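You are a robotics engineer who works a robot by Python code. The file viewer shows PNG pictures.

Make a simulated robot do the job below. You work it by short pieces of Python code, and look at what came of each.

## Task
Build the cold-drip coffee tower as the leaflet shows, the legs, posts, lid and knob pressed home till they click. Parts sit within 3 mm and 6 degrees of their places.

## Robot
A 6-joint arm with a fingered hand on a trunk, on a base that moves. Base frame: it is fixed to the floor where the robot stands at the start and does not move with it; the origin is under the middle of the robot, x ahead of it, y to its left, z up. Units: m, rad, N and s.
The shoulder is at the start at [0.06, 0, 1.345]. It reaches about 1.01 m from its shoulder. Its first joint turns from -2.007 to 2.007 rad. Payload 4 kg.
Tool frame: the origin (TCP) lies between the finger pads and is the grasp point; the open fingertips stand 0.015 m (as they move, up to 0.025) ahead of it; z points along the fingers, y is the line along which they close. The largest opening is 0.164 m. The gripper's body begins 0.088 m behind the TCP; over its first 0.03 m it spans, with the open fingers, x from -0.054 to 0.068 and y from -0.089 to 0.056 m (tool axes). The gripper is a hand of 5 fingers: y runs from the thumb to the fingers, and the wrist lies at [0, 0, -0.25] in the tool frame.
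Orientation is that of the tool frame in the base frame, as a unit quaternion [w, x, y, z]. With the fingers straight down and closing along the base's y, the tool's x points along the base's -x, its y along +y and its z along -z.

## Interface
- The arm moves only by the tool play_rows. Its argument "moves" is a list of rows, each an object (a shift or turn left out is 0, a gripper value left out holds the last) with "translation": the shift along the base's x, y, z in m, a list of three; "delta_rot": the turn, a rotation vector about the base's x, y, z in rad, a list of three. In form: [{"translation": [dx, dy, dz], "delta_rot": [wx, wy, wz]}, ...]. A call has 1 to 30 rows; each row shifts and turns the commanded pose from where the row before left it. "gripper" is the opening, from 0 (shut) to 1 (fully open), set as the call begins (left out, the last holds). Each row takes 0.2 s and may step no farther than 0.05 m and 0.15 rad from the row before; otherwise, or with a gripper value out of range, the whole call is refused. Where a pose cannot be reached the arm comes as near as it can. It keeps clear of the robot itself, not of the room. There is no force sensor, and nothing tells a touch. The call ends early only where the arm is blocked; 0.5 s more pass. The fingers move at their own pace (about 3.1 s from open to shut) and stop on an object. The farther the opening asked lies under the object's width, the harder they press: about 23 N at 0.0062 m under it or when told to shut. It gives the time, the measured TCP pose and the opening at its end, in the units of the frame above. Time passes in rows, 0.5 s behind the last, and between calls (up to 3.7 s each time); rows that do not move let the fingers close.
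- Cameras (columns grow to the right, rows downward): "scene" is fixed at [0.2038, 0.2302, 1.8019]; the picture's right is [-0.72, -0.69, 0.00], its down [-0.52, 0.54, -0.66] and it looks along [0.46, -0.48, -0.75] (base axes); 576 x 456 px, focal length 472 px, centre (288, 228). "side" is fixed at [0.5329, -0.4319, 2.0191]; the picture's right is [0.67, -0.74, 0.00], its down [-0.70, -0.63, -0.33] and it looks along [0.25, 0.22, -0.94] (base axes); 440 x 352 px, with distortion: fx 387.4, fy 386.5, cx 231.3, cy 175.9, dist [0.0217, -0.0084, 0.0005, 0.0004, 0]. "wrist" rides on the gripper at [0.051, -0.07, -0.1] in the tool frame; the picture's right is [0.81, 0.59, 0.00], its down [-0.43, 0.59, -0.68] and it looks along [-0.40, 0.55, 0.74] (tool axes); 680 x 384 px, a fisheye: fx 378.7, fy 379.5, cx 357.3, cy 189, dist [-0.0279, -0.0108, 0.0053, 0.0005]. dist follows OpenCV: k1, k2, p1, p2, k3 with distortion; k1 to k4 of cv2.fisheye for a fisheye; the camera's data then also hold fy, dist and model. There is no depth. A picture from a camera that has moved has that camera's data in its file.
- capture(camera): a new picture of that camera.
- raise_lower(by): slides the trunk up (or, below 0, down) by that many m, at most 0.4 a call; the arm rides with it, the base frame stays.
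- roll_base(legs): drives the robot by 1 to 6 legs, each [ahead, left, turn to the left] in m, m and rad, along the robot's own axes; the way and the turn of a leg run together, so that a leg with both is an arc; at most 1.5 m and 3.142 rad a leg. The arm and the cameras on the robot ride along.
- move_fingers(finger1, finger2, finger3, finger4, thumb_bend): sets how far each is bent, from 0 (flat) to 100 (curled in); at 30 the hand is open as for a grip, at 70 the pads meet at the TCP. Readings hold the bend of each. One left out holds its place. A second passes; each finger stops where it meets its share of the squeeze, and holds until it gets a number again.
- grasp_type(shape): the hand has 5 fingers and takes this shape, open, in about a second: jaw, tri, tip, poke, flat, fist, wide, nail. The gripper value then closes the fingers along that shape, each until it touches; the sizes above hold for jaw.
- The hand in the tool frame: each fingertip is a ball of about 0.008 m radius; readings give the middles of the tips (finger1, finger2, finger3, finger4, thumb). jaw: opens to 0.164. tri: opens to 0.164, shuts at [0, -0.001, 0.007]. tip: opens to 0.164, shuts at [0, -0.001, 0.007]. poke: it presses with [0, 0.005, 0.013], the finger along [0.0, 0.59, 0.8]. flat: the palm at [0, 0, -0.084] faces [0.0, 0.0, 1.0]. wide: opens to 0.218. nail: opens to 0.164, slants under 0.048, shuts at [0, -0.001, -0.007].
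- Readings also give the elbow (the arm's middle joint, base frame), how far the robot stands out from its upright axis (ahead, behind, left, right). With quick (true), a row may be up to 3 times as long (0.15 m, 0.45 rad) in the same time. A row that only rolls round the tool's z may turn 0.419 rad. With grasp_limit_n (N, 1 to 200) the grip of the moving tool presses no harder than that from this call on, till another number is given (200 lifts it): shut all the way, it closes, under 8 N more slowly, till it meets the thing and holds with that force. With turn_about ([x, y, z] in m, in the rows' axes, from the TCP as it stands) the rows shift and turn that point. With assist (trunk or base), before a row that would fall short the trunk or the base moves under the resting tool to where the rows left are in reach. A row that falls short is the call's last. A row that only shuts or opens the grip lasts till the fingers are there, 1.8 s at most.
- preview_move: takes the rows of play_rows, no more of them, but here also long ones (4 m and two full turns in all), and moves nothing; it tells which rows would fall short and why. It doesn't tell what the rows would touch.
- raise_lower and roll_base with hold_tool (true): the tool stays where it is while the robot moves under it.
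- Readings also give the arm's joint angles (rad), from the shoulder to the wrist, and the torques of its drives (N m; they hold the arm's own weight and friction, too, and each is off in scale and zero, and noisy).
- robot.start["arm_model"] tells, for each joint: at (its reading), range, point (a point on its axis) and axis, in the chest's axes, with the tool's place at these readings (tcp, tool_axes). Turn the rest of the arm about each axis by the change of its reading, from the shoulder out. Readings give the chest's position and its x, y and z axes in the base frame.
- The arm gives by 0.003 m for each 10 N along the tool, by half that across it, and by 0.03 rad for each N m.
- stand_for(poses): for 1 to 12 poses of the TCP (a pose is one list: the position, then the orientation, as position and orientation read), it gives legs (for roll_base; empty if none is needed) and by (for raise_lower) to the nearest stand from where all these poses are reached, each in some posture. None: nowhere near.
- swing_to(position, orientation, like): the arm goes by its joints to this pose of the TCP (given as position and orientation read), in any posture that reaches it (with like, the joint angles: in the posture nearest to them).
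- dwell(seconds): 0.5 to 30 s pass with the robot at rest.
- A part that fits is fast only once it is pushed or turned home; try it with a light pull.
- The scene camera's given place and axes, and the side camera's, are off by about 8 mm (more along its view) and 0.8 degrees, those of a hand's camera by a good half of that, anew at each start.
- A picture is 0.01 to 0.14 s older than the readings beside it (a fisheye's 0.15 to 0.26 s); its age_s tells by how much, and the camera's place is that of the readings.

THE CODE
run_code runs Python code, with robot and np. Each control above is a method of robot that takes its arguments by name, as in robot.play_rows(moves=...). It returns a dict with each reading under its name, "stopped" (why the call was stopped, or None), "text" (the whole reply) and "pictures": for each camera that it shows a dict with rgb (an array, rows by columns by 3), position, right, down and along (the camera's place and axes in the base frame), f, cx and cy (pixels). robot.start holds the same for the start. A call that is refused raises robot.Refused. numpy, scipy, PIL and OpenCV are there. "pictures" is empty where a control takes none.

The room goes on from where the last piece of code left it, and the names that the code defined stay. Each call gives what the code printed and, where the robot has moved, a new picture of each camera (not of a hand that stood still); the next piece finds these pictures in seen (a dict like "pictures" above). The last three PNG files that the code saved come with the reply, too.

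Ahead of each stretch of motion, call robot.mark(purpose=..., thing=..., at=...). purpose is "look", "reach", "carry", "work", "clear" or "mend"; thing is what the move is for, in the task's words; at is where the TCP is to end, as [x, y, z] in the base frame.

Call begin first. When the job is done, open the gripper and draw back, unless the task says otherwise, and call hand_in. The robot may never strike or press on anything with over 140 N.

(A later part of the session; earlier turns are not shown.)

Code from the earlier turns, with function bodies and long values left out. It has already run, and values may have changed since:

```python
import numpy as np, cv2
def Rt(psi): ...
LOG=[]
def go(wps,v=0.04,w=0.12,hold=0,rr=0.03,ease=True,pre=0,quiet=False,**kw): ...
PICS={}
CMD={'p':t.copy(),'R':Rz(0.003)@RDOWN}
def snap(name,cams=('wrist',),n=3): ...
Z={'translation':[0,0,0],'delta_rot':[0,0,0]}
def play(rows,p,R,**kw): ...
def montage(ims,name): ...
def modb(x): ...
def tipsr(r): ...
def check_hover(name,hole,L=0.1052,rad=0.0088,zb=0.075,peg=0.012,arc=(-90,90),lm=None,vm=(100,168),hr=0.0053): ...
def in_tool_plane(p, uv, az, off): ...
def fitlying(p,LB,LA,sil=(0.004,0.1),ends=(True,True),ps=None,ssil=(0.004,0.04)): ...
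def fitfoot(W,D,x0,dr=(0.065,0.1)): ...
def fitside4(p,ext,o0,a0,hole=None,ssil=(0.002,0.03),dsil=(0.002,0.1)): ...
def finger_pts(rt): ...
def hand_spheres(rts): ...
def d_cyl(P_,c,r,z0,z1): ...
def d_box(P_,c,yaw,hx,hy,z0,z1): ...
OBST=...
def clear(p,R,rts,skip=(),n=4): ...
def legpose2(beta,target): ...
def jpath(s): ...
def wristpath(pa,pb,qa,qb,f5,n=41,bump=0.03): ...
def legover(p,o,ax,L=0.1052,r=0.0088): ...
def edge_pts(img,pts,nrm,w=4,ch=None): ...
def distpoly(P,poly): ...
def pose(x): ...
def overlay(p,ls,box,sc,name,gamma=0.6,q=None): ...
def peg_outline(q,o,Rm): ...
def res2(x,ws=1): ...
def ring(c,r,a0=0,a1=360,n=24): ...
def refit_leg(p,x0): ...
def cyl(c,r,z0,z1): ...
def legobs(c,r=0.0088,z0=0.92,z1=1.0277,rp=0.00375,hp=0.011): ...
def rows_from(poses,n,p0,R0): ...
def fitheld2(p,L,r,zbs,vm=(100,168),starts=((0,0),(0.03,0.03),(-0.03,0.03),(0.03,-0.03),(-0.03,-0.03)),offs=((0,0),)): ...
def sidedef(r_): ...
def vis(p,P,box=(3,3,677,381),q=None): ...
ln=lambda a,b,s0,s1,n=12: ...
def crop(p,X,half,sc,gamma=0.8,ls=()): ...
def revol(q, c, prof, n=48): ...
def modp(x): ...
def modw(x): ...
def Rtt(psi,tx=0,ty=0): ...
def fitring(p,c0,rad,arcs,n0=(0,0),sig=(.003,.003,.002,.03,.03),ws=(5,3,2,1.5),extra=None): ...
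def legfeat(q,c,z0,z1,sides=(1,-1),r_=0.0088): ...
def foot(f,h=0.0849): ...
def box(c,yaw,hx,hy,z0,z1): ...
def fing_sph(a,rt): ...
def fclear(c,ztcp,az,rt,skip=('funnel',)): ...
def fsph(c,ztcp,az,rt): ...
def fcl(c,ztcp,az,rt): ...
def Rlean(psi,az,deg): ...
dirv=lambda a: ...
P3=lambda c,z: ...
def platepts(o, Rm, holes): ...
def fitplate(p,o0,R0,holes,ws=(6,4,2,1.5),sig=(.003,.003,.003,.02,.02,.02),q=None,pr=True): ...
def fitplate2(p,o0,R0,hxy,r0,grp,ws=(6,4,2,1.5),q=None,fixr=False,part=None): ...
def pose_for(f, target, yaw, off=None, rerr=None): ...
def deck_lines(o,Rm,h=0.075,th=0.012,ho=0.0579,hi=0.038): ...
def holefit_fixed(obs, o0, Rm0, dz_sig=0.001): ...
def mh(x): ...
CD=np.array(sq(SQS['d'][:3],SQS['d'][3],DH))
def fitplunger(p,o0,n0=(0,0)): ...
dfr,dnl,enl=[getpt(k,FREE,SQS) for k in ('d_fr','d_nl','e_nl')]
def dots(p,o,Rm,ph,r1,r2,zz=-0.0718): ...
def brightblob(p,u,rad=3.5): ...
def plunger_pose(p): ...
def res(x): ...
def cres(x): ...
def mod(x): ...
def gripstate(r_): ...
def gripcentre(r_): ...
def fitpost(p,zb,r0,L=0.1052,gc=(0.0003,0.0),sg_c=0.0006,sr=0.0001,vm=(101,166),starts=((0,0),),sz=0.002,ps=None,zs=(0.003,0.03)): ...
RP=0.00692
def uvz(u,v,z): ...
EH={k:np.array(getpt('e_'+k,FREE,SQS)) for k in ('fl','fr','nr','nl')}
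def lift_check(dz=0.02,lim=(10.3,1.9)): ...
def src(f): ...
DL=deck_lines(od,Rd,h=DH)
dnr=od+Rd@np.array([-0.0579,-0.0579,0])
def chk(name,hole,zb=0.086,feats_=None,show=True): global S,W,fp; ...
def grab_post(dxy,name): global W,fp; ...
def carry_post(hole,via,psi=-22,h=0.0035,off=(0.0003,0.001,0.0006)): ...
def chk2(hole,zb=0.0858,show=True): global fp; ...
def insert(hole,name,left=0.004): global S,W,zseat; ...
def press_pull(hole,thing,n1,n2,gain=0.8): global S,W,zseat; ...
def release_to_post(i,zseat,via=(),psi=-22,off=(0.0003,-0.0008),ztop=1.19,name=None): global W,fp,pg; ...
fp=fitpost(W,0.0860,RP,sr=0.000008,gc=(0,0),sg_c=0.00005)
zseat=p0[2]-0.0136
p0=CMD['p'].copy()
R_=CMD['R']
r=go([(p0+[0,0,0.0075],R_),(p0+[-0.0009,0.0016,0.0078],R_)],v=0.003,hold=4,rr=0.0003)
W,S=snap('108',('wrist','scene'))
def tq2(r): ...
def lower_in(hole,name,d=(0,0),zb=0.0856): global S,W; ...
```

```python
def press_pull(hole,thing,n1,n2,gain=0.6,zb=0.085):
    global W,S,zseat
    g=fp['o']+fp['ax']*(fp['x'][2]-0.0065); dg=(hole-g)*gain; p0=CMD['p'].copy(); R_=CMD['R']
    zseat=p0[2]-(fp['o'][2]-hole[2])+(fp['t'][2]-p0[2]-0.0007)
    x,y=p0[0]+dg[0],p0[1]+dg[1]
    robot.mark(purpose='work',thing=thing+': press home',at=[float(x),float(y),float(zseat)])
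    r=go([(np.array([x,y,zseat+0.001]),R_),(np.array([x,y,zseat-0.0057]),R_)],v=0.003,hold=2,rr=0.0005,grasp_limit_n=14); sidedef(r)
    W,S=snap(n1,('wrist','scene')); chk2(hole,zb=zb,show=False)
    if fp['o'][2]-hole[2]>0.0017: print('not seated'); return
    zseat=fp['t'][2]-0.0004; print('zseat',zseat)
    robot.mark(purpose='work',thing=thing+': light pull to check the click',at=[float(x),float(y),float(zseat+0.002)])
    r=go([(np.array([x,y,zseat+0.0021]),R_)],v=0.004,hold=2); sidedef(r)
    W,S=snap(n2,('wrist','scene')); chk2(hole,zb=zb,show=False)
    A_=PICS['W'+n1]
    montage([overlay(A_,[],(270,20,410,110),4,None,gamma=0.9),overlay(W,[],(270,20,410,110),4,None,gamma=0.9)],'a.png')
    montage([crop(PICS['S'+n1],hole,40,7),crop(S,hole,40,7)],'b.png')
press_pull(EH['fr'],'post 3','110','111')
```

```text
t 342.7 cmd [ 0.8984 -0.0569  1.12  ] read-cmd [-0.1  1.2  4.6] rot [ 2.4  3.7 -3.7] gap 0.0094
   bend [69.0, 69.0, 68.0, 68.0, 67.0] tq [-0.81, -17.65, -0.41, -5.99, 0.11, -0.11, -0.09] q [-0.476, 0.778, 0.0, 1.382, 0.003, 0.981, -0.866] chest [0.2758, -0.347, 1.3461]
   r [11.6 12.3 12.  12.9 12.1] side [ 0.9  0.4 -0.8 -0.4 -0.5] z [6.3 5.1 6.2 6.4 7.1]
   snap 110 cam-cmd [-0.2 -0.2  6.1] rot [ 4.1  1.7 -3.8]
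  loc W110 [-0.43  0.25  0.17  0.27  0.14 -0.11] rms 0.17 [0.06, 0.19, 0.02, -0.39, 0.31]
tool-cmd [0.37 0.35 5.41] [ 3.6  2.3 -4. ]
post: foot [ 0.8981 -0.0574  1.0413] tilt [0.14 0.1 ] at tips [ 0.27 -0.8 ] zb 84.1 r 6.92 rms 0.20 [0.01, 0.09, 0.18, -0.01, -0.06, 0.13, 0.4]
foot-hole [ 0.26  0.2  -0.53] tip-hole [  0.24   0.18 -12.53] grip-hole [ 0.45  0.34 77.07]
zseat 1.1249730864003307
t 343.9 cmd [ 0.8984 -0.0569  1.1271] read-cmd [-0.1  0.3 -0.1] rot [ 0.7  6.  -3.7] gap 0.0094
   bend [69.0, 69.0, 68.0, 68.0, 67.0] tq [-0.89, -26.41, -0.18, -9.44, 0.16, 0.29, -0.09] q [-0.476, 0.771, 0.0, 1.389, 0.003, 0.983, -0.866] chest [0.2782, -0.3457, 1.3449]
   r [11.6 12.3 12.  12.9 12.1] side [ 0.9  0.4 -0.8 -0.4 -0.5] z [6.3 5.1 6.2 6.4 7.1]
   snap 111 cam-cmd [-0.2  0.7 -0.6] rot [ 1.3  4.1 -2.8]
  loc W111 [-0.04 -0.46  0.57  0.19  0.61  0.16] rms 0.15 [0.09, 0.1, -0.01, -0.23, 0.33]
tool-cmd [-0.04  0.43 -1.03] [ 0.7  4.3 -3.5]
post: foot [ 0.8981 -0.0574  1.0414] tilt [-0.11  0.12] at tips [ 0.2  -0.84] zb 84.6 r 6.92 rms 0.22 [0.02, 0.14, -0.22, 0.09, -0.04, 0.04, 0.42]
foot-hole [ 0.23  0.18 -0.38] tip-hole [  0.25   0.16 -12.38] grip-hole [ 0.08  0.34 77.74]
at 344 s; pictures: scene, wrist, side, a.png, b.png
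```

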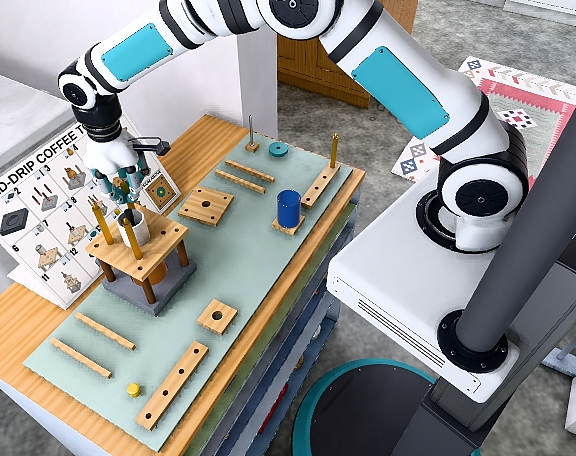

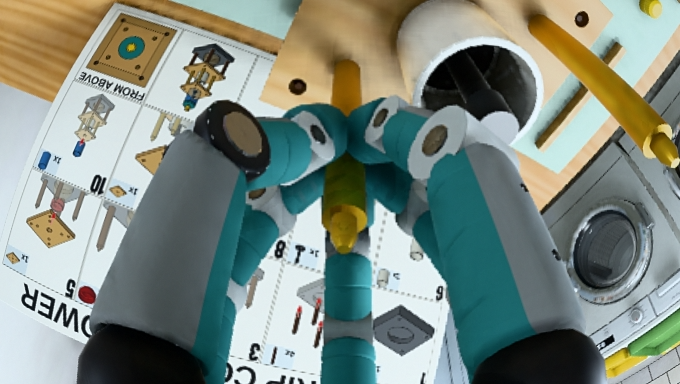

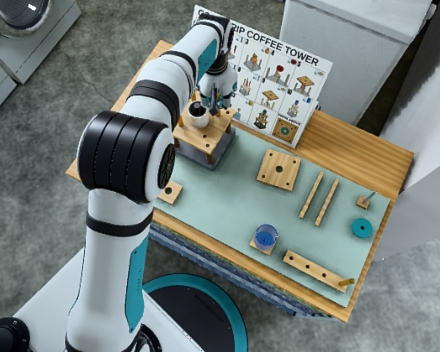

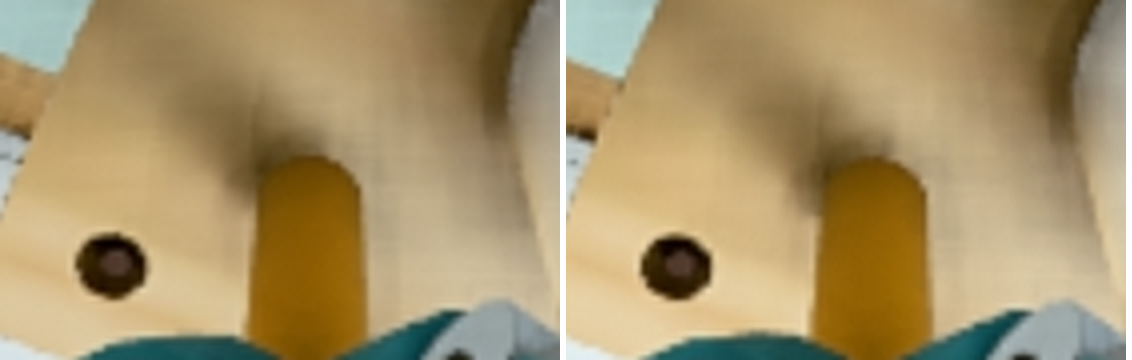

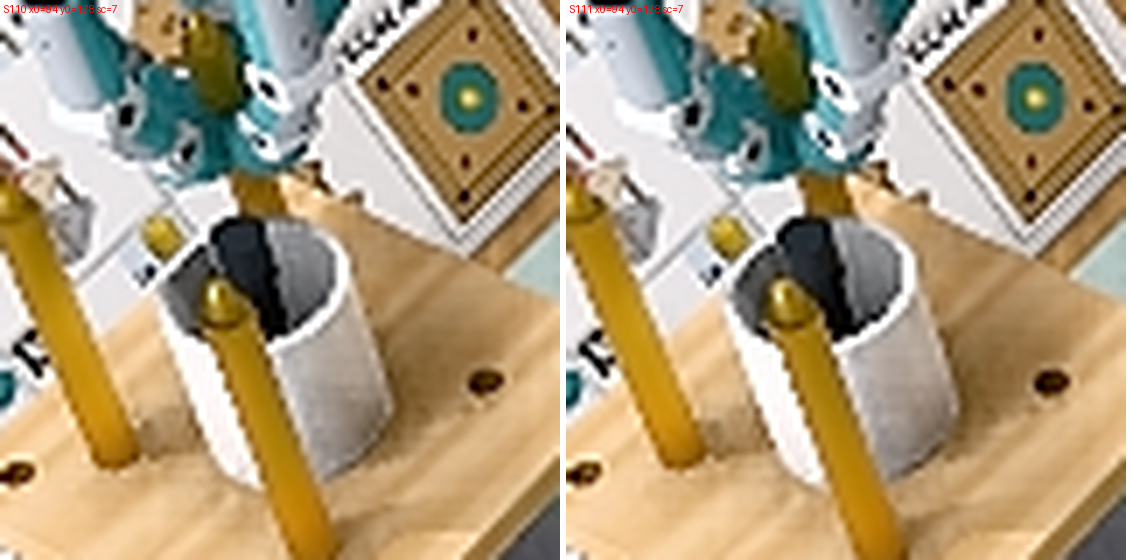

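```python
OBST['post3']=cyl(EH['fr'],0.007,1.04,1.158)
release_to_post(3,zseat+0.0003,via=[(0.885,-0.13,1.20)],off=(0.0003,-0.0003),name='112')
```

```text
t 344.3 cmd [ 0.8984 -0.0569  1.1253] read-cmd [-0.2  0.4  1.5] rot [ 2.4  3.7 -3.7] gap 0.0100
   bend [69.0, 69.0, 68.0, 68.0, 67.0] tq [-2.42, -25.51, -0.05, -8.51, 0.28, 0.48, -0.05] q [-0.476, 0.771, 0.0, 1.389, 0.003, 0.981, -0.864] chest [0.2781, -0.3457, 1.3449]
t 345.8 cmd [ 0.8984 -0.0569  1.1253] read-cmd [-0.8 -0.1 -0.2] rot [ 0.7  6.  -3.7] gap 0.0228
   bend [64.0, 64.0, 64.0, 64.0, 65.0] tq [-0.9, -25.33, -0.35, -9.76, -0.03, 0.1, -0.07] q [-0.476, 0.773, 0.0, 1.389, 0.003, 0.981, -0.864] chest [0.2777, -0.3457, 1.3449]
t 351.9 cmd [ 0.7882 -0.6103  0.9893] read-cmd [-0.9  2.3 -1.1] rot [ 0.8  3.9 -0.2] gap 0.0225
   bend [64.0, 64.0, 65.0, 64.0, 65.0] tq [-0.91, -22.98, -0.33, -6.29, -0.04, -0.06, -0.02] q [0.524, 0.792, 0.0, 1.803, -0.003, 0.548, -1.707] chest [0.277, -0.3491, 1.3439]
   r [20.5 19.1 18.9 19.9 19.4] side [ 0.4  0.6  0.8  0.7 -0.2] z [5.5 7.  5.7 8.  7.1]
   snap 112 cam-cmd [-1.7  0.  -0.8] rot [ 0.2  4.  -0.9]
[-0.0013  0.0012 -0.0009]
post: foot [ 0.7871 -0.6085  0.9047] tilt [0.05 0.15] at tips [0.01 0.92] zb 83.6 r 6.86 rms 0.21 [-0.08, 0.13, -0.04, 0.11, 0.03, 0.07, 0.43]
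post: foot [ 0.7874 -0.6083  0.9042] tilt [0.17 0.22] at tips [-0.28  1.29] zb 84.1 r 6.92 rms 0.21 [-0.14, 0.18, -0.03, 0.08, -0.0, 0.05, 0.43]
at 352 s; pictures: scene, wrist, side, a.png
```

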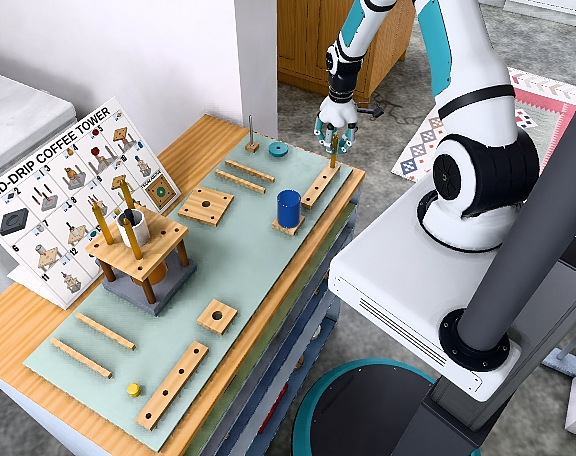

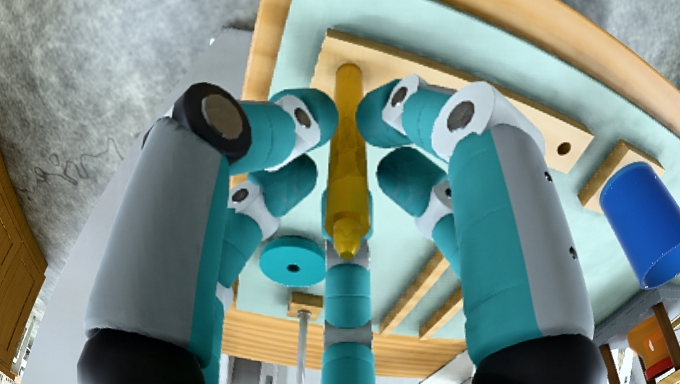

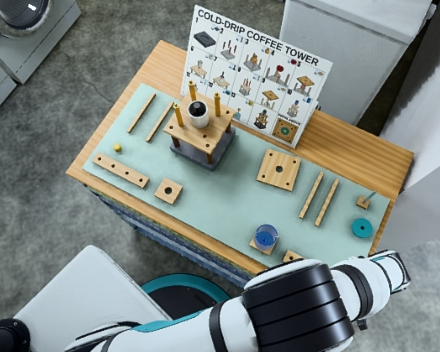

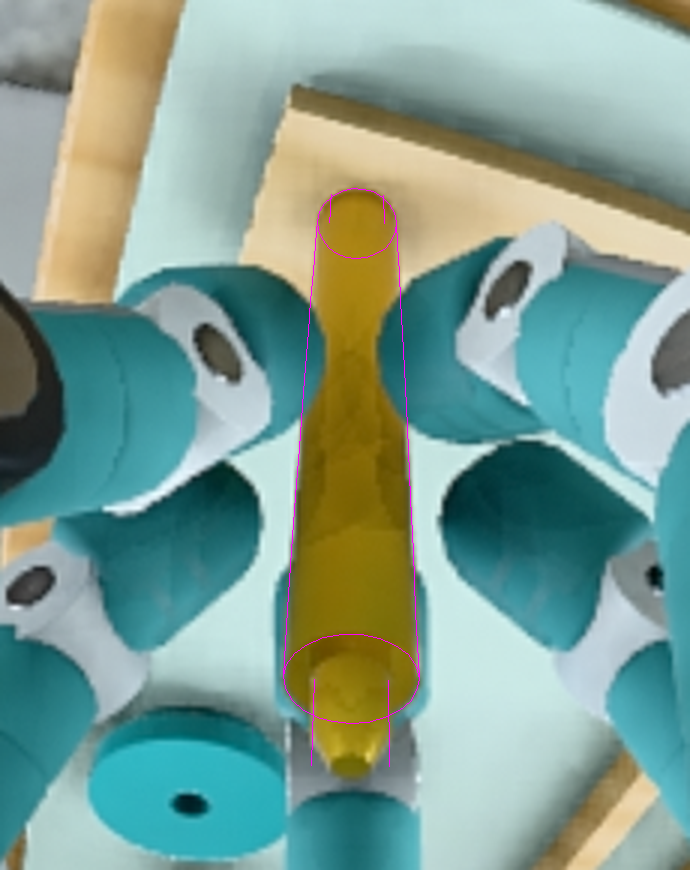

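```python
pc=CMD['p']+[0.0005,0.0009,0.0015]
r=play([{'translation':[0.0005,0.0009,0.0015],'delta_rot':[0,0,0]},Z,Z,Z],pc,CMD['R'],gripper=0,grasp_limit_n=8); sidedef(r)
rr,sd=gripstate(r); ok=rr.min()>9.9 and np.abs(sd).max()<1.9 and rr.max()<15.5
if ok:
    robot.mark(purpose='carry',thing='post 4',at=[float(EH['nr'][0]),float(EH['nr'][1]),1.128])
    ok=lift_check(); print(ok)
W=snap('113',('wrist',)); W=W[0] if isinstance(W,list) else W
fp=fitpost(W,0.0858,RP,sr=0.000008)
q,ls=legover(W,fp['o'],fp['ax'],r=RP); overlay(W,ls,(230,0,460,290),3,'a.png',gamma=0.8)
for psi in (-49,-40,-31,-22,-13,-4,5,14):
    print(psi,clear(np.array([*EH['nr'][:2],1.127]),Rt(psi),[0.012]*5),clear(np.array([*EH['nr'][:2],1.127]),Rt(psi),[0.0195]*5,n=2))
```

```text
t 353.1 cmd [ 0.7887 -0.6094  0.9908] read-cmd [-0.2  0.4  0.7] rot [ 0.8  3.9 -0.2] gap 0.0046
   bend [68.0, 67.0, 67.0, 67.0, 69.0] tq [-0.63, -21.62, -0.19, -6.2, 0.06, 0.02, -0.14] q [0.522, 0.789, 0.0, 1.805, -0.003, 0.552, -1.705] chest [0.2769, -0.3491, 1.3439]
   r [11.2 13.5 14.5 12.8 10.7] side [-0.1 -0.4 -0.6 -0.5  0.2] z [6.9 8.1 6.4 8.  7.3]
t 354.5 cmd [ 0.7887 -0.6094  1.0108] read-cmd [-0.2  1.3  1. ] rot [ 0.8  3.9 -0.2] gap 0.0043
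   bend [68.0, 67.0, 67.0, 67.0, 69.0] tq [-1.18, -22.38, -0.27, -6.76, -0.03, 0.1, -0.06] q [0.52, 0.74, 0.0, 1.822, -0.003, 0.583, -1.705] chest [0.2769, -0.3491, 1.3439]
   r [11.4 13.5 14.3 12.8 10.7] side [ 1.1 -0.4  0.3 -0.5  0.2] z [7.5 8.1 7.2 8.  7.3]
True
   snap 113 cam-cmd [-1.9  0.2  1.1] rot [1.9 2.4 0. ]
post: foot [ 0.7866 -0.6095  0.926 ] tilt [0.52 1.32] at tips [0.69 0.81] zb 85.9 r 6.91 rms 0.34 [-0.27, 0.17, -0.1, -0.03, 0.25, 0.34, 0.49]
-49 [('plunger', 13.1), ('post3', 14.8), ('cup', 15.2), ('post2', 23.3)] [('plunger', 8.6), ('post3', 9.0)]
-40 [('post3', 13.7), ('cup', 15.8), ('plunger', 15.8), ('post2', 18.2)] [('post3', 7.4), ('cup', 12.2)]
-31 [('post2', 14.8), ('post3', 15.0), ('cup', 16.6), ('plunger', 19.3)] [('post2', 9.0), ('post3', 9.3)]
-22 [('post2', 13.7), ('cup', 15.9), ('plunger', 16.0), ('post3', 18.6)] [('post2', 7.4), ('cup', 12.3)]
-13 [('plunger', 13.2), ('post2', 15.0), ('cup', 15.3), ('post3', 23.8)] [('plunger', 8.7), ('post2', 9.3)]
-4 [('plunger', 11.3), ('cup', 14.9), ('post2', 18.6), ('post3', 29.4)] [('plunger', 6.1), ('cup', 11.0)]
5 [('plunger', 10.7), ('cup', 14.7), ('post3', 23.3), ('post2', 23.8)] [('plunger', 5.2), ('cup', 10.8)]
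14 [('plunger', 11.3), ('cup', 14.8), ('post3', 18.2), ('post2', 29.4)] [('plunger', 6.1), ('cup', 10.9)]
at 355 s; pictures: scene, wrist, side, a.png
```

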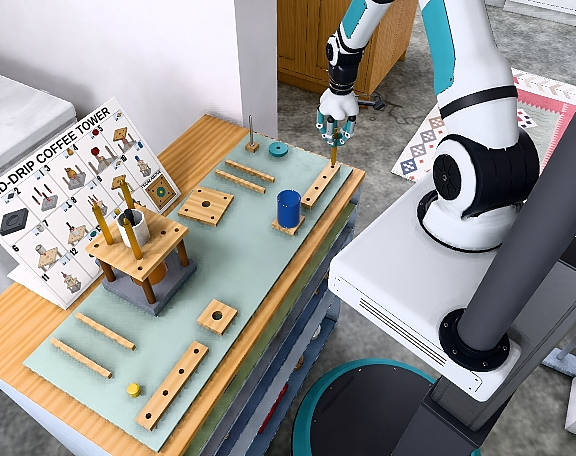

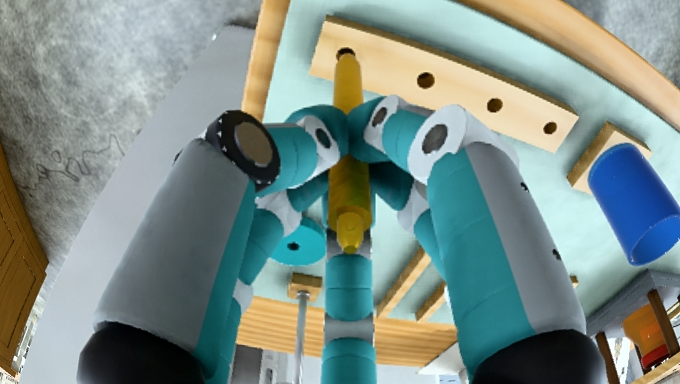

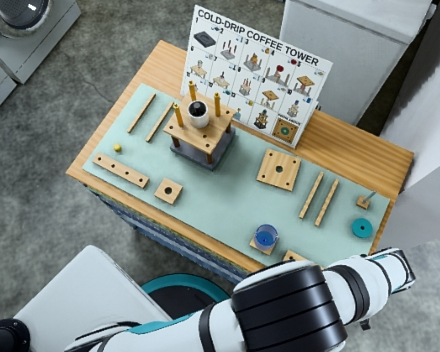

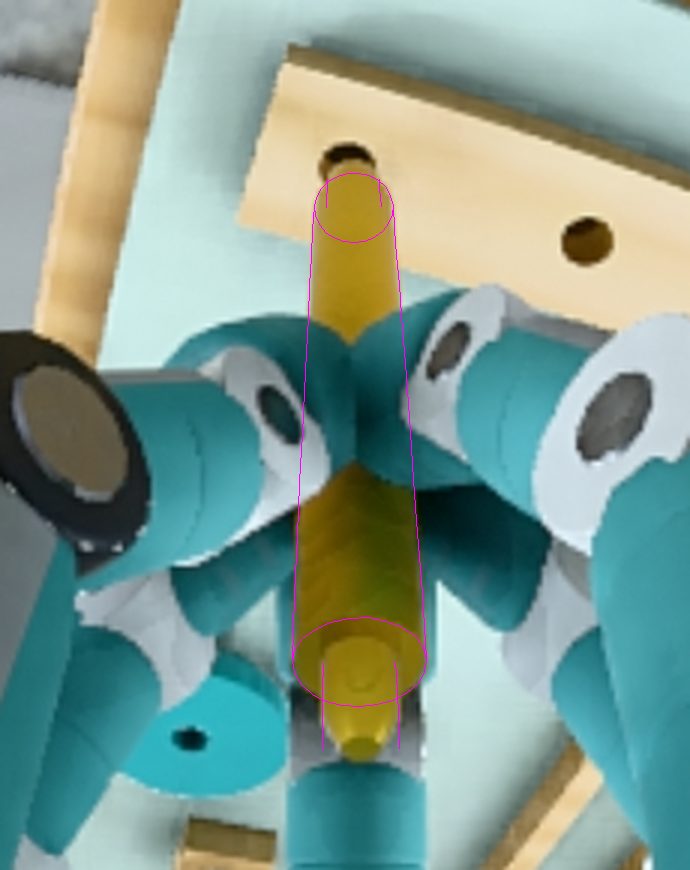

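```python
del OBST['post4']
carry_post(EH['nr'],[uvz(0.655,-0.69,1.15),uvz(0.768,-0.36,1.16)],psi=-31,off=(-0.0003,0.0012,0.0006))
W,S=snap('114',('wrist','scene'))
overlay(W,DL,(0,0,680,384),2,'a.png',gamma=0.8)
```

```text
hover [ 0.8254 -0.0756  1.1426] [('post3', 20.6), ('plunger', 27.2), ('cup', 28.9), ('post1', 60.0)] [('post3', 6.0), ('post2', 7.9), ('cup', 8.7), ('plunger', 14.1)]
t 361.0 cmd [ 0.8254 -0.0756  1.1426] read-cmd [-1.2 -0.8 -1.6] rot [0.  0.  0.7] gap 0.0043
   bend [68.0, 67.0, 67.0, 67.0, 70.0] tq [-0.61, -22.06, -0.33, -8.84, 0.02, 0.0, -0.13] q [-0.508, 0.565, 0.0, 1.702, 0.0, 0.874, -0.522] chest [0.2767, -0.3474, 1.3451]
   r [11.2 13.5 14.3 12.8 10.7] side [ 0.8 -0.4  0.3 -0.5  0.8] z [5.8 8.1 7.2 8.  8.2]
   snap 114 cam-cmd [-1.8 -0.8 -0.2] rot [ 0.4 -0.8 -0.8]
at 361 s; pictures: scene, wrist, side, a.png
```

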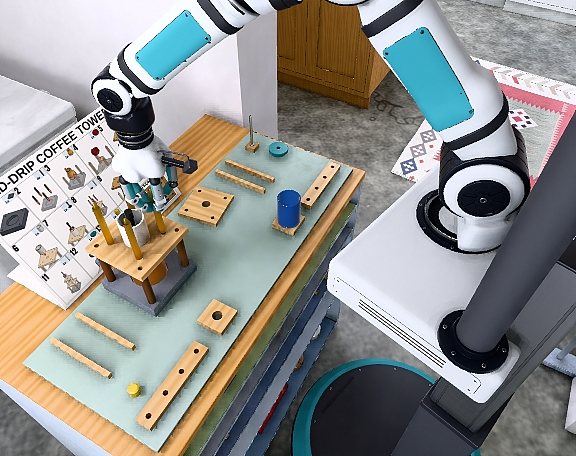

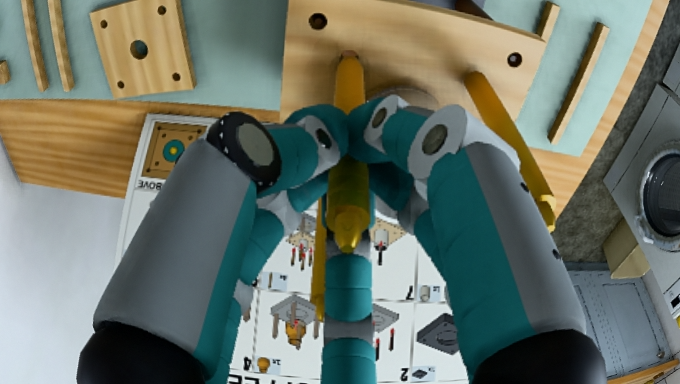

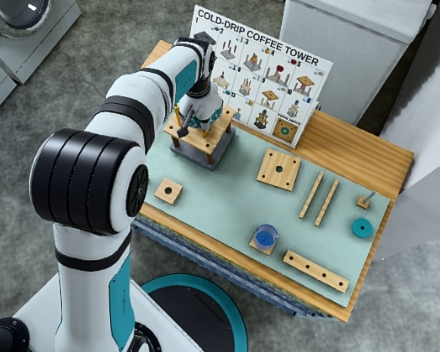

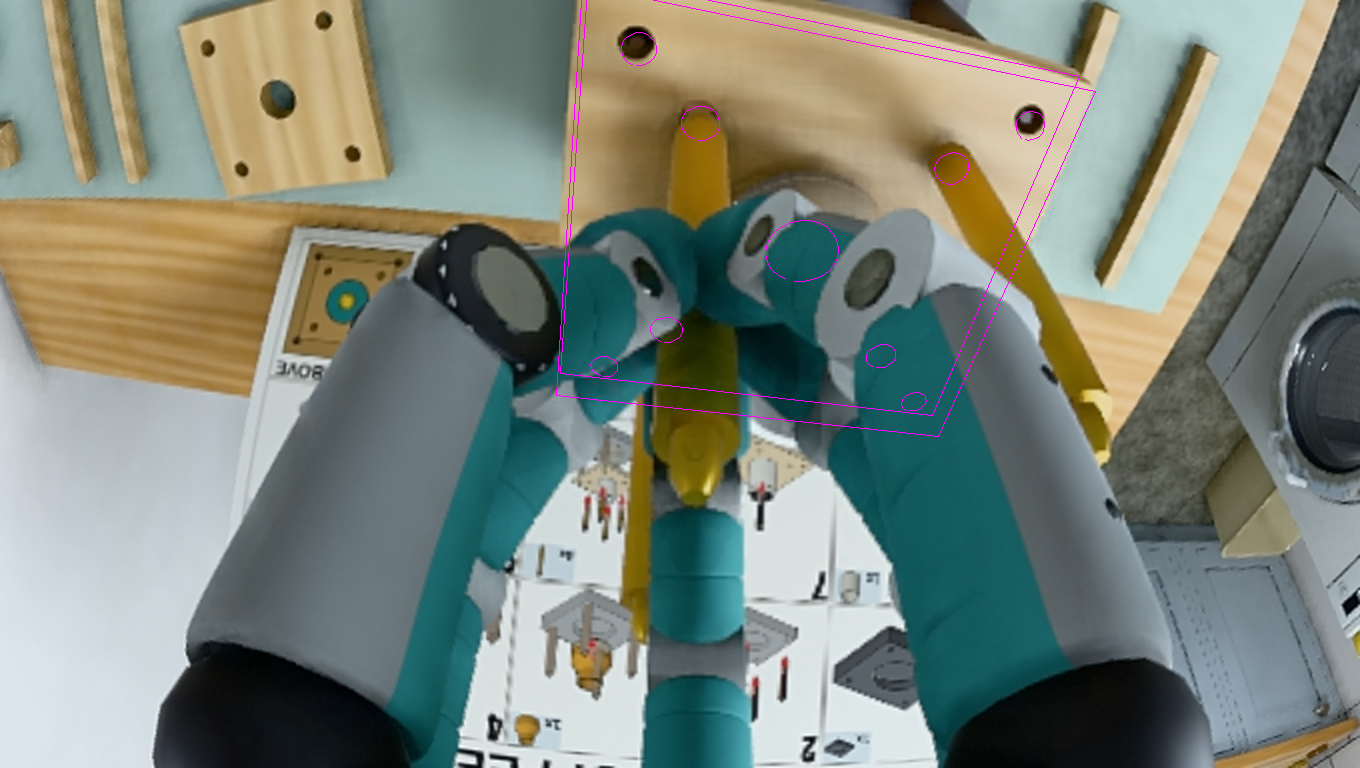

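```python
feats=[ring(dnr,0.0048),ring(dnl,0.0048),ln(CD[2],CD[1],0.03,0.4,16),ln(CD[3],CD[0],0.03,0.3,12)]
tip=chk2(EH['nr'],zb=0.0859)
overlay(W,DL,(250,0,620,150),3,'c.png',gamma=0.8)
```

```text
loc W114 [ 1.21  1.47  1.09 -0.28  3.05  0.39] rms 0.18 [0.15, 0.16, -0.13, -0.26]
tool-cmd [-0.17  0.66 -0.71] [-2.2 -1.2 -2. ]
post: foot [ 0.8246 -0.0746  1.0564] tilt [0.07 0.28] at tips [0.84 0.34] zb 85.5 r 6.92 rms 0.23 [0.11, -0.08, -0.11, -0.2, -0.12, -0.14, -0.07]
foot-hole [ 0.58  0.86 14.61] tip-hole [0.57 0.8  2.61] grip-hole [ 0.67  1.24 93.58]
at 361 s; pictures: a.png, b.png, c.png
```

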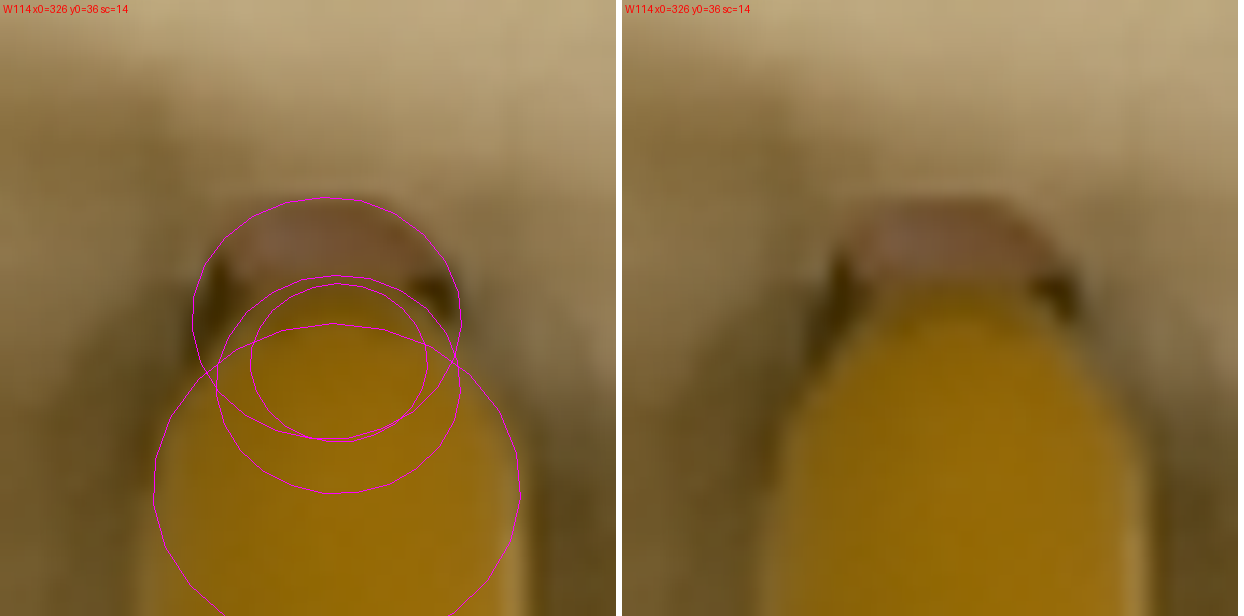

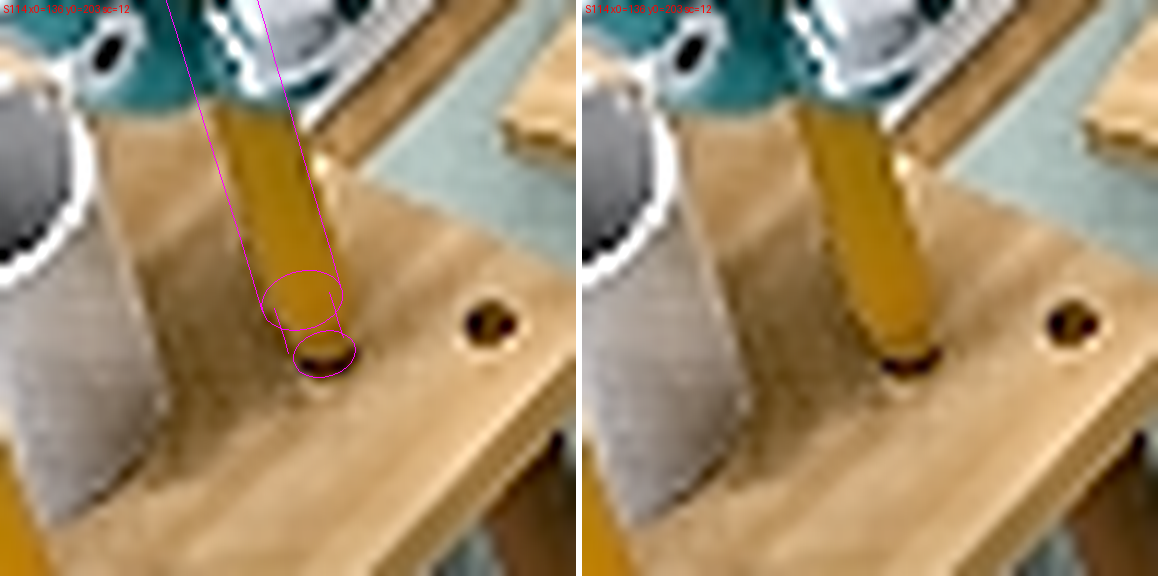

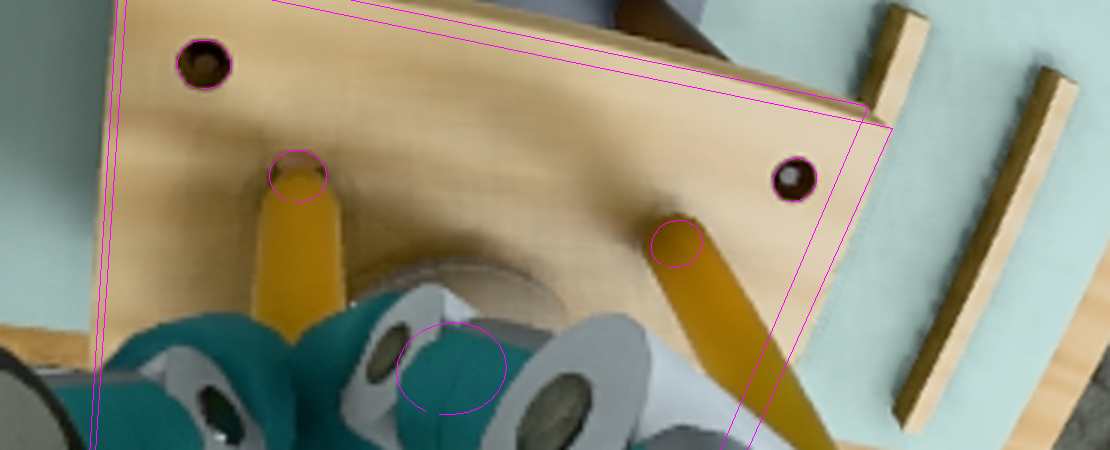

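```python
def lower_in(hole,name,d=(0,0),zb=0.0856):
    global W,S
    p0=CMD['p'].copy(); R_=CMD['R']; h=fp['o'][2]-0.012-hole[2]; t0=tq2(LOG[-1])
    r=go([(p0+[d[0],d[1],-0.0005],R_),(p0+[d[0],d[1],-h-0.0035],R_)],v=0.002,hold=0,rr=0.0003)
    if tq2(r)-t0<1.8:
        r=go([(CMD['p']+[0,0,-0.0045],R_)],v=0.003,hold=2)
    else: r=play([Z],CMD['p'],R_)
    sidedef(r); W,S=snap(name,('wrist','scene')); return chk2(hole,zb=zb)
tip=lower_in(EH['nr'],'115',d=(-0.0008,-0.0007))
```

```text
t 362.1 cmd [ 0.8246 -0.0763  1.1365] read-cmd [-1.2  1.   1.6] rot [0.  0.  0.7] gap 0.0047
   bend [68.0, 67.0, 67.0, 68.0, 69.0] tq [-0.73, -18.35, -0.3, -7.63, 0.03, 0.16, -0.06] q [-0.508, 0.569, 0.0, 1.703, 0.0, 0.867, -0.522] chest [0.2763, -0.3476, 1.3453]
t 362.4 cmd [ 0.8246 -0.0763  1.1365] read-cmd [-1.   1.1  1.6] rot [0.  0.  0.7] gap 0.0047
   bend [68.0, 67.0, 67.0, 68.0, 69.0] tq [-0.92, -18.56, -0.02, -7.75, -0.02, 0.17, -0.07] q [-0.508, 0.569, 0.0, 1.702, 0.0, 0.867, -0.522] chest [0.2763, -0.3476, 1.3452]
   r [11.2 13.5 14.3 12.8 11.1] side [ 0.8 -0.4  0.3 -0.5  0.1] z [5.8 8.1 7.2 8.  6.8]
   snap 115 cam-cmd [-2.3  1.4  1.9] rot [ 0.9 -1.3  2.5]
  loc W115 [-1.88  0.83  0.04  0.82  0.08 -3.19] rms 0.19 [0.15, 0.23, -0.05, 0.13]
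tool-cmd [-0.29 -0.19  2.32] [ 2.8 -0.7 -0.6]
post: foot [ 0.8227 -0.0767  1.0537] tilt [0.81 0.71] at tips [0.8  0.45] zb 85.1 r 6.92 rms 0.24 [0.17, -0.1, -0.02, -0.24, -0.47, -0.03, -0.09]
foot-hole [-1.28 -1.17 11.89] tip-hole [-1.45 -1.32 -0.11] grip-hole [-0.16 -0.2  90.51]
at 362 s; pictures: scene, wrist, side, a.png, b.png
```

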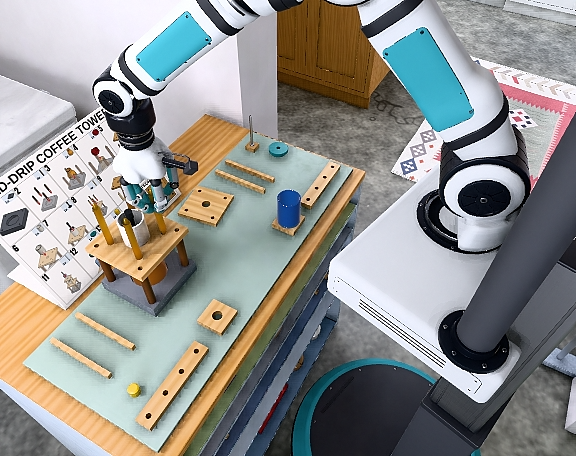

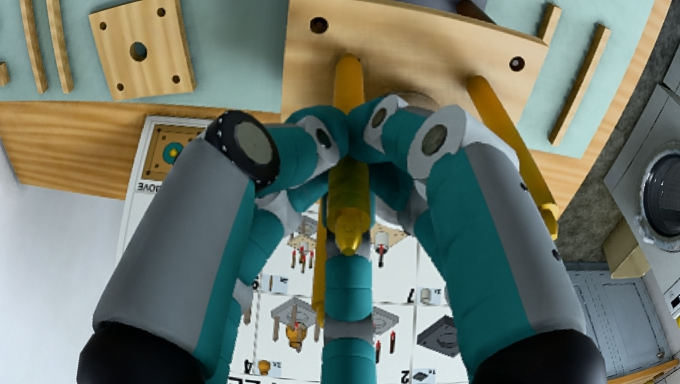

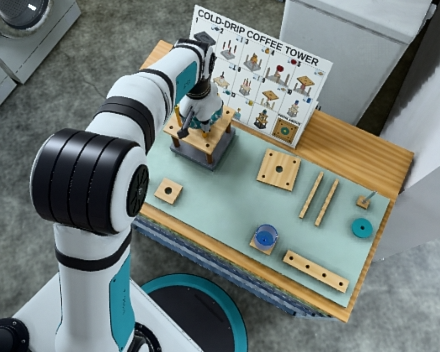

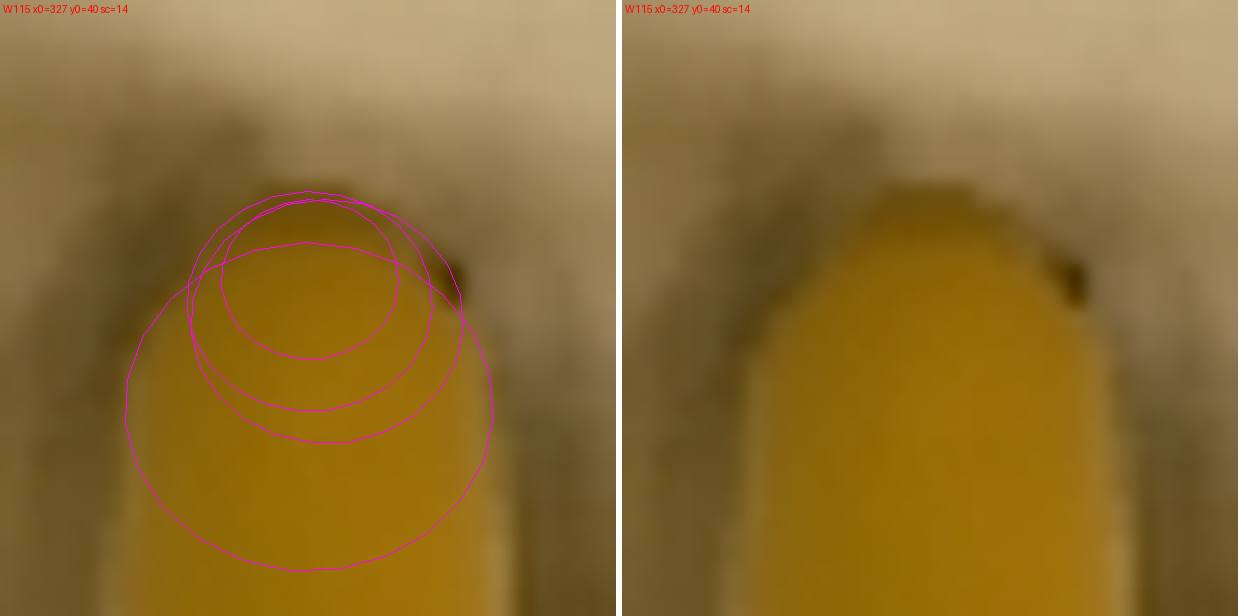

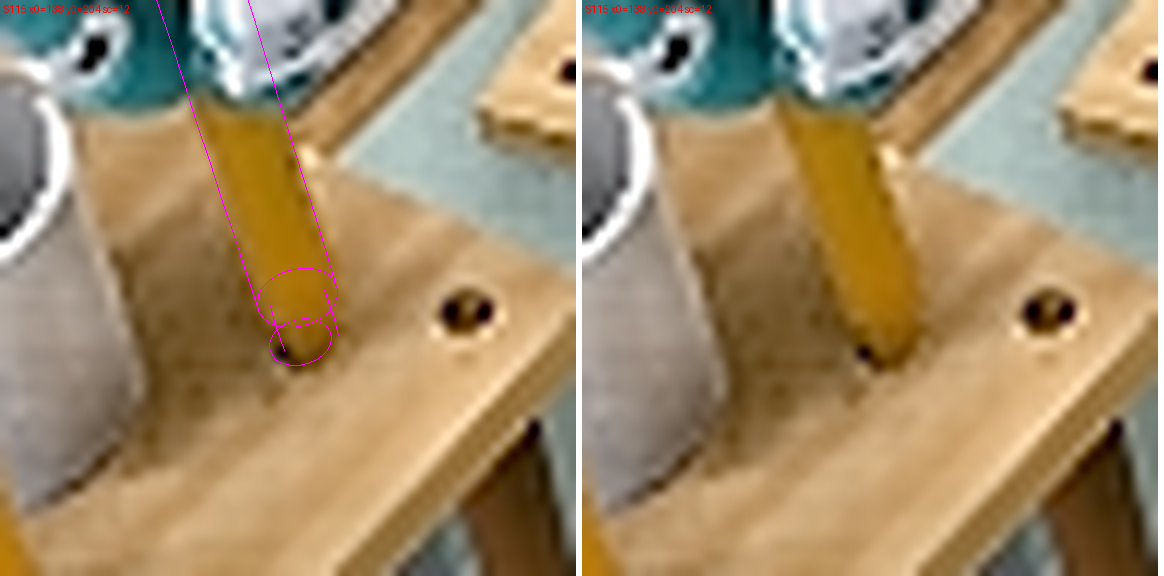

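```python
p0=CMD['p'].copy(); R_=CMD['R']
r=go([(p0+[0,0,0.003],R_),(p0+[0.0012,0.0009,0.0032],R_)],v=0.003,hold=3,rr=0.0003); sidedef(r)
W,S=snap('116',('wrist','scene')); tip=chk2(EH['nr'],zb=0.0853)
```

```text
t 363.5 cmd [ 0.8258 -0.0754  1.1397] read-cmd [-2.4  0.  -1.4] rot [0.  0.  0.7] gap 0.0047
   bend [68.0, 67.0, 67.0, 68.0, 69.0] tq [-0.53, -20.98, -0.26, -8.82, 0.0, 0.11, -0.08] q [-0.508, 0.569, 0.0, 1.702, 0.0, 0.869, -0.522] chest [0.2766, -0.3474, 1.3451]
   r [11.8 13.5 14.3 12.8 11.1] side [ 0.8 -0.4  0.3 -0.5  0.1] z [7.2 8.1 7.2 8.  6.8]
   snap 116 cam-cmd [-3.7  0.4 -1.1] rot [-0.   0.3  2.6]
  loc W116 [-1.65  1.1   0.05  0.42  0.68 -2.52] rms 0.16 [0.09, 0.26, -0.04, 0.07]
tool-cmd [-1.57 -1.03 -0.51] [ 1.3  0.3 -0.5]
post: foot [ 0.8228 -0.0767  1.0538] tilt [0.79 0.78] at tips [0.73 0.52] zb 85.4 r 6.92 rms 0.22 [0.17, -0.08, -0.03, -0.2, -0.3, -0.11, 0.01]
foot-hole [-1.24 -1.19 11.96] tip-hole [-1.41 -1.36 -0.04] grip-hole [-0.16 -0.12 90.87]
at 364 s; pictures: scene, wrist, side, a.png, b.png
```

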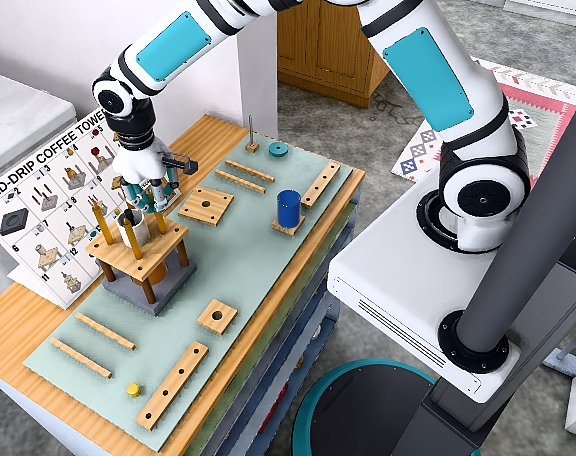

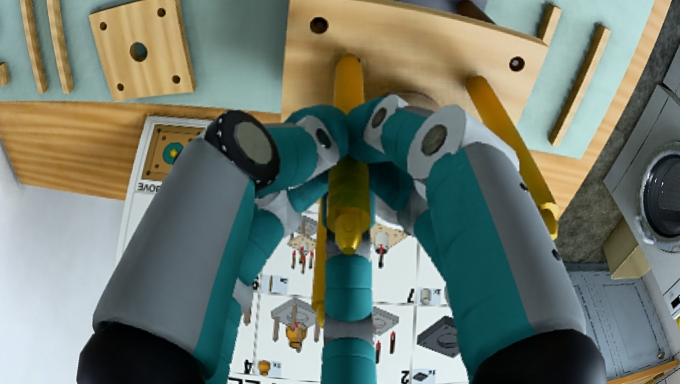

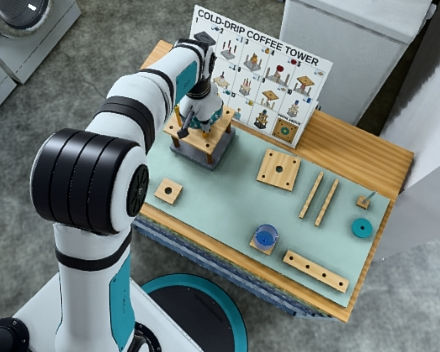

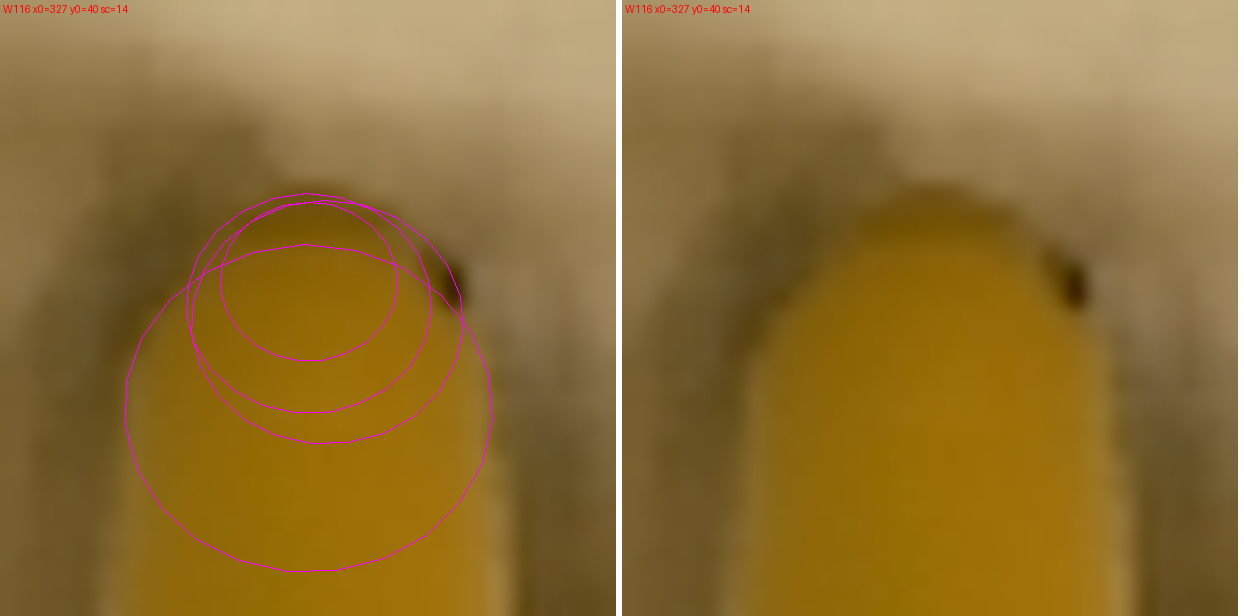

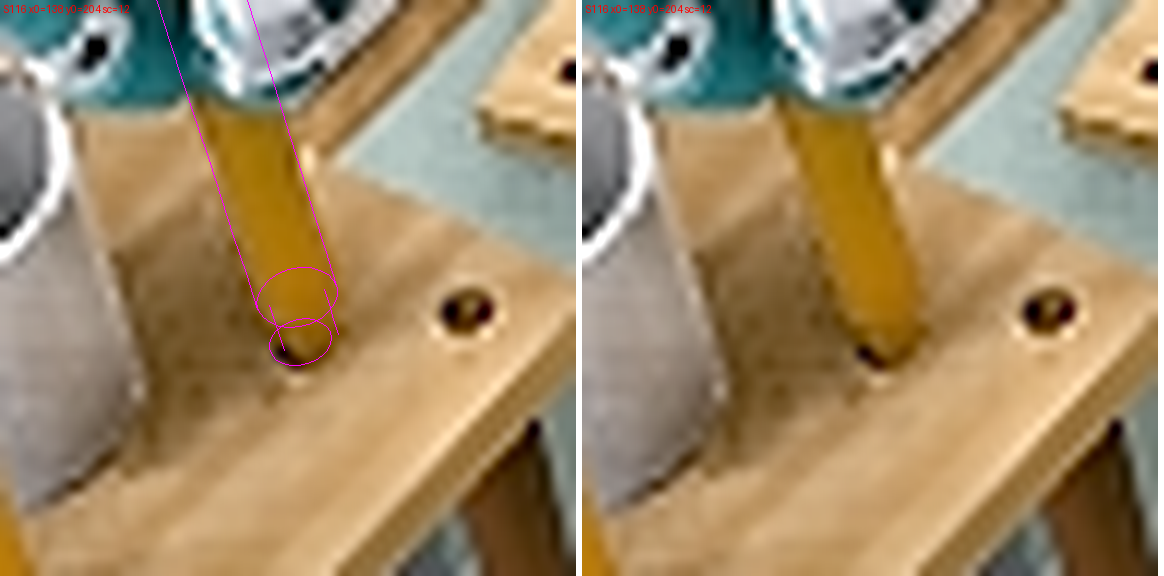

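```python
p0=CMD['p'].copy(); R_=CMD['R']
r=go([(p0+[0,0,0.002],R_)],v=0.003,hold=3); sidedef(r)
W,S=snap('117',('wrist','scene')); tip=chk2(EH['nr'],zb=0.0853)
```

```text
t 364.4 cmd [ 0.8258 -0.0754  1.1417] read-cmd [-1.2  1.3 -0.7] rot [0.  0.  0.7] gap 0.0047
   bend [68.0, 67.0, 67.0, 68.0, 69.0] tq [-0.56, -22.05, -0.39, -9.1, 0.04, 0.09, -0.11] q [-0.508, 0.567, 0.0, 1.698, 0.0, 0.874, -0.522] chest [0.2767, -0.3474, 1.3451]
   r [11.8 13.5 14.3 12.8 11.1] side [ 0.8 -0.4  0.3 -0.5  0.1] z [7.2 8.1 7.2 8.  6.8]
   snap 117 cam-cmd [-2.8  0.1  0.4] rot [ 0.7 -0.1  1.5]
  loc W117 [-0.92  0.19  0.71 -0.45  2.53 -1.1 ] rms 0.20 [0.2, 0.13, -0.0, 0.01]
tool-cmd [-1.01 -0.2  -0.55] [-0.8 -0.1 -1.3]
post: foot [ 0.8237 -0.076   1.0558] tilt [0.39 0.84] at tips [0.85 0.38] zb 85.4 r 6.92 rms 0.25 [0.19, -0.01, -0.05, -0.12, -0.28, 0.1, -0.08]
foot-hole [-0.3  -0.53 13.96] tip-hole [-0.38 -0.7   1.96] grip-hole [ 0.24  0.63 92.83]
at 364 s; pictures: scene, wrist, side, a.png, b.png
```

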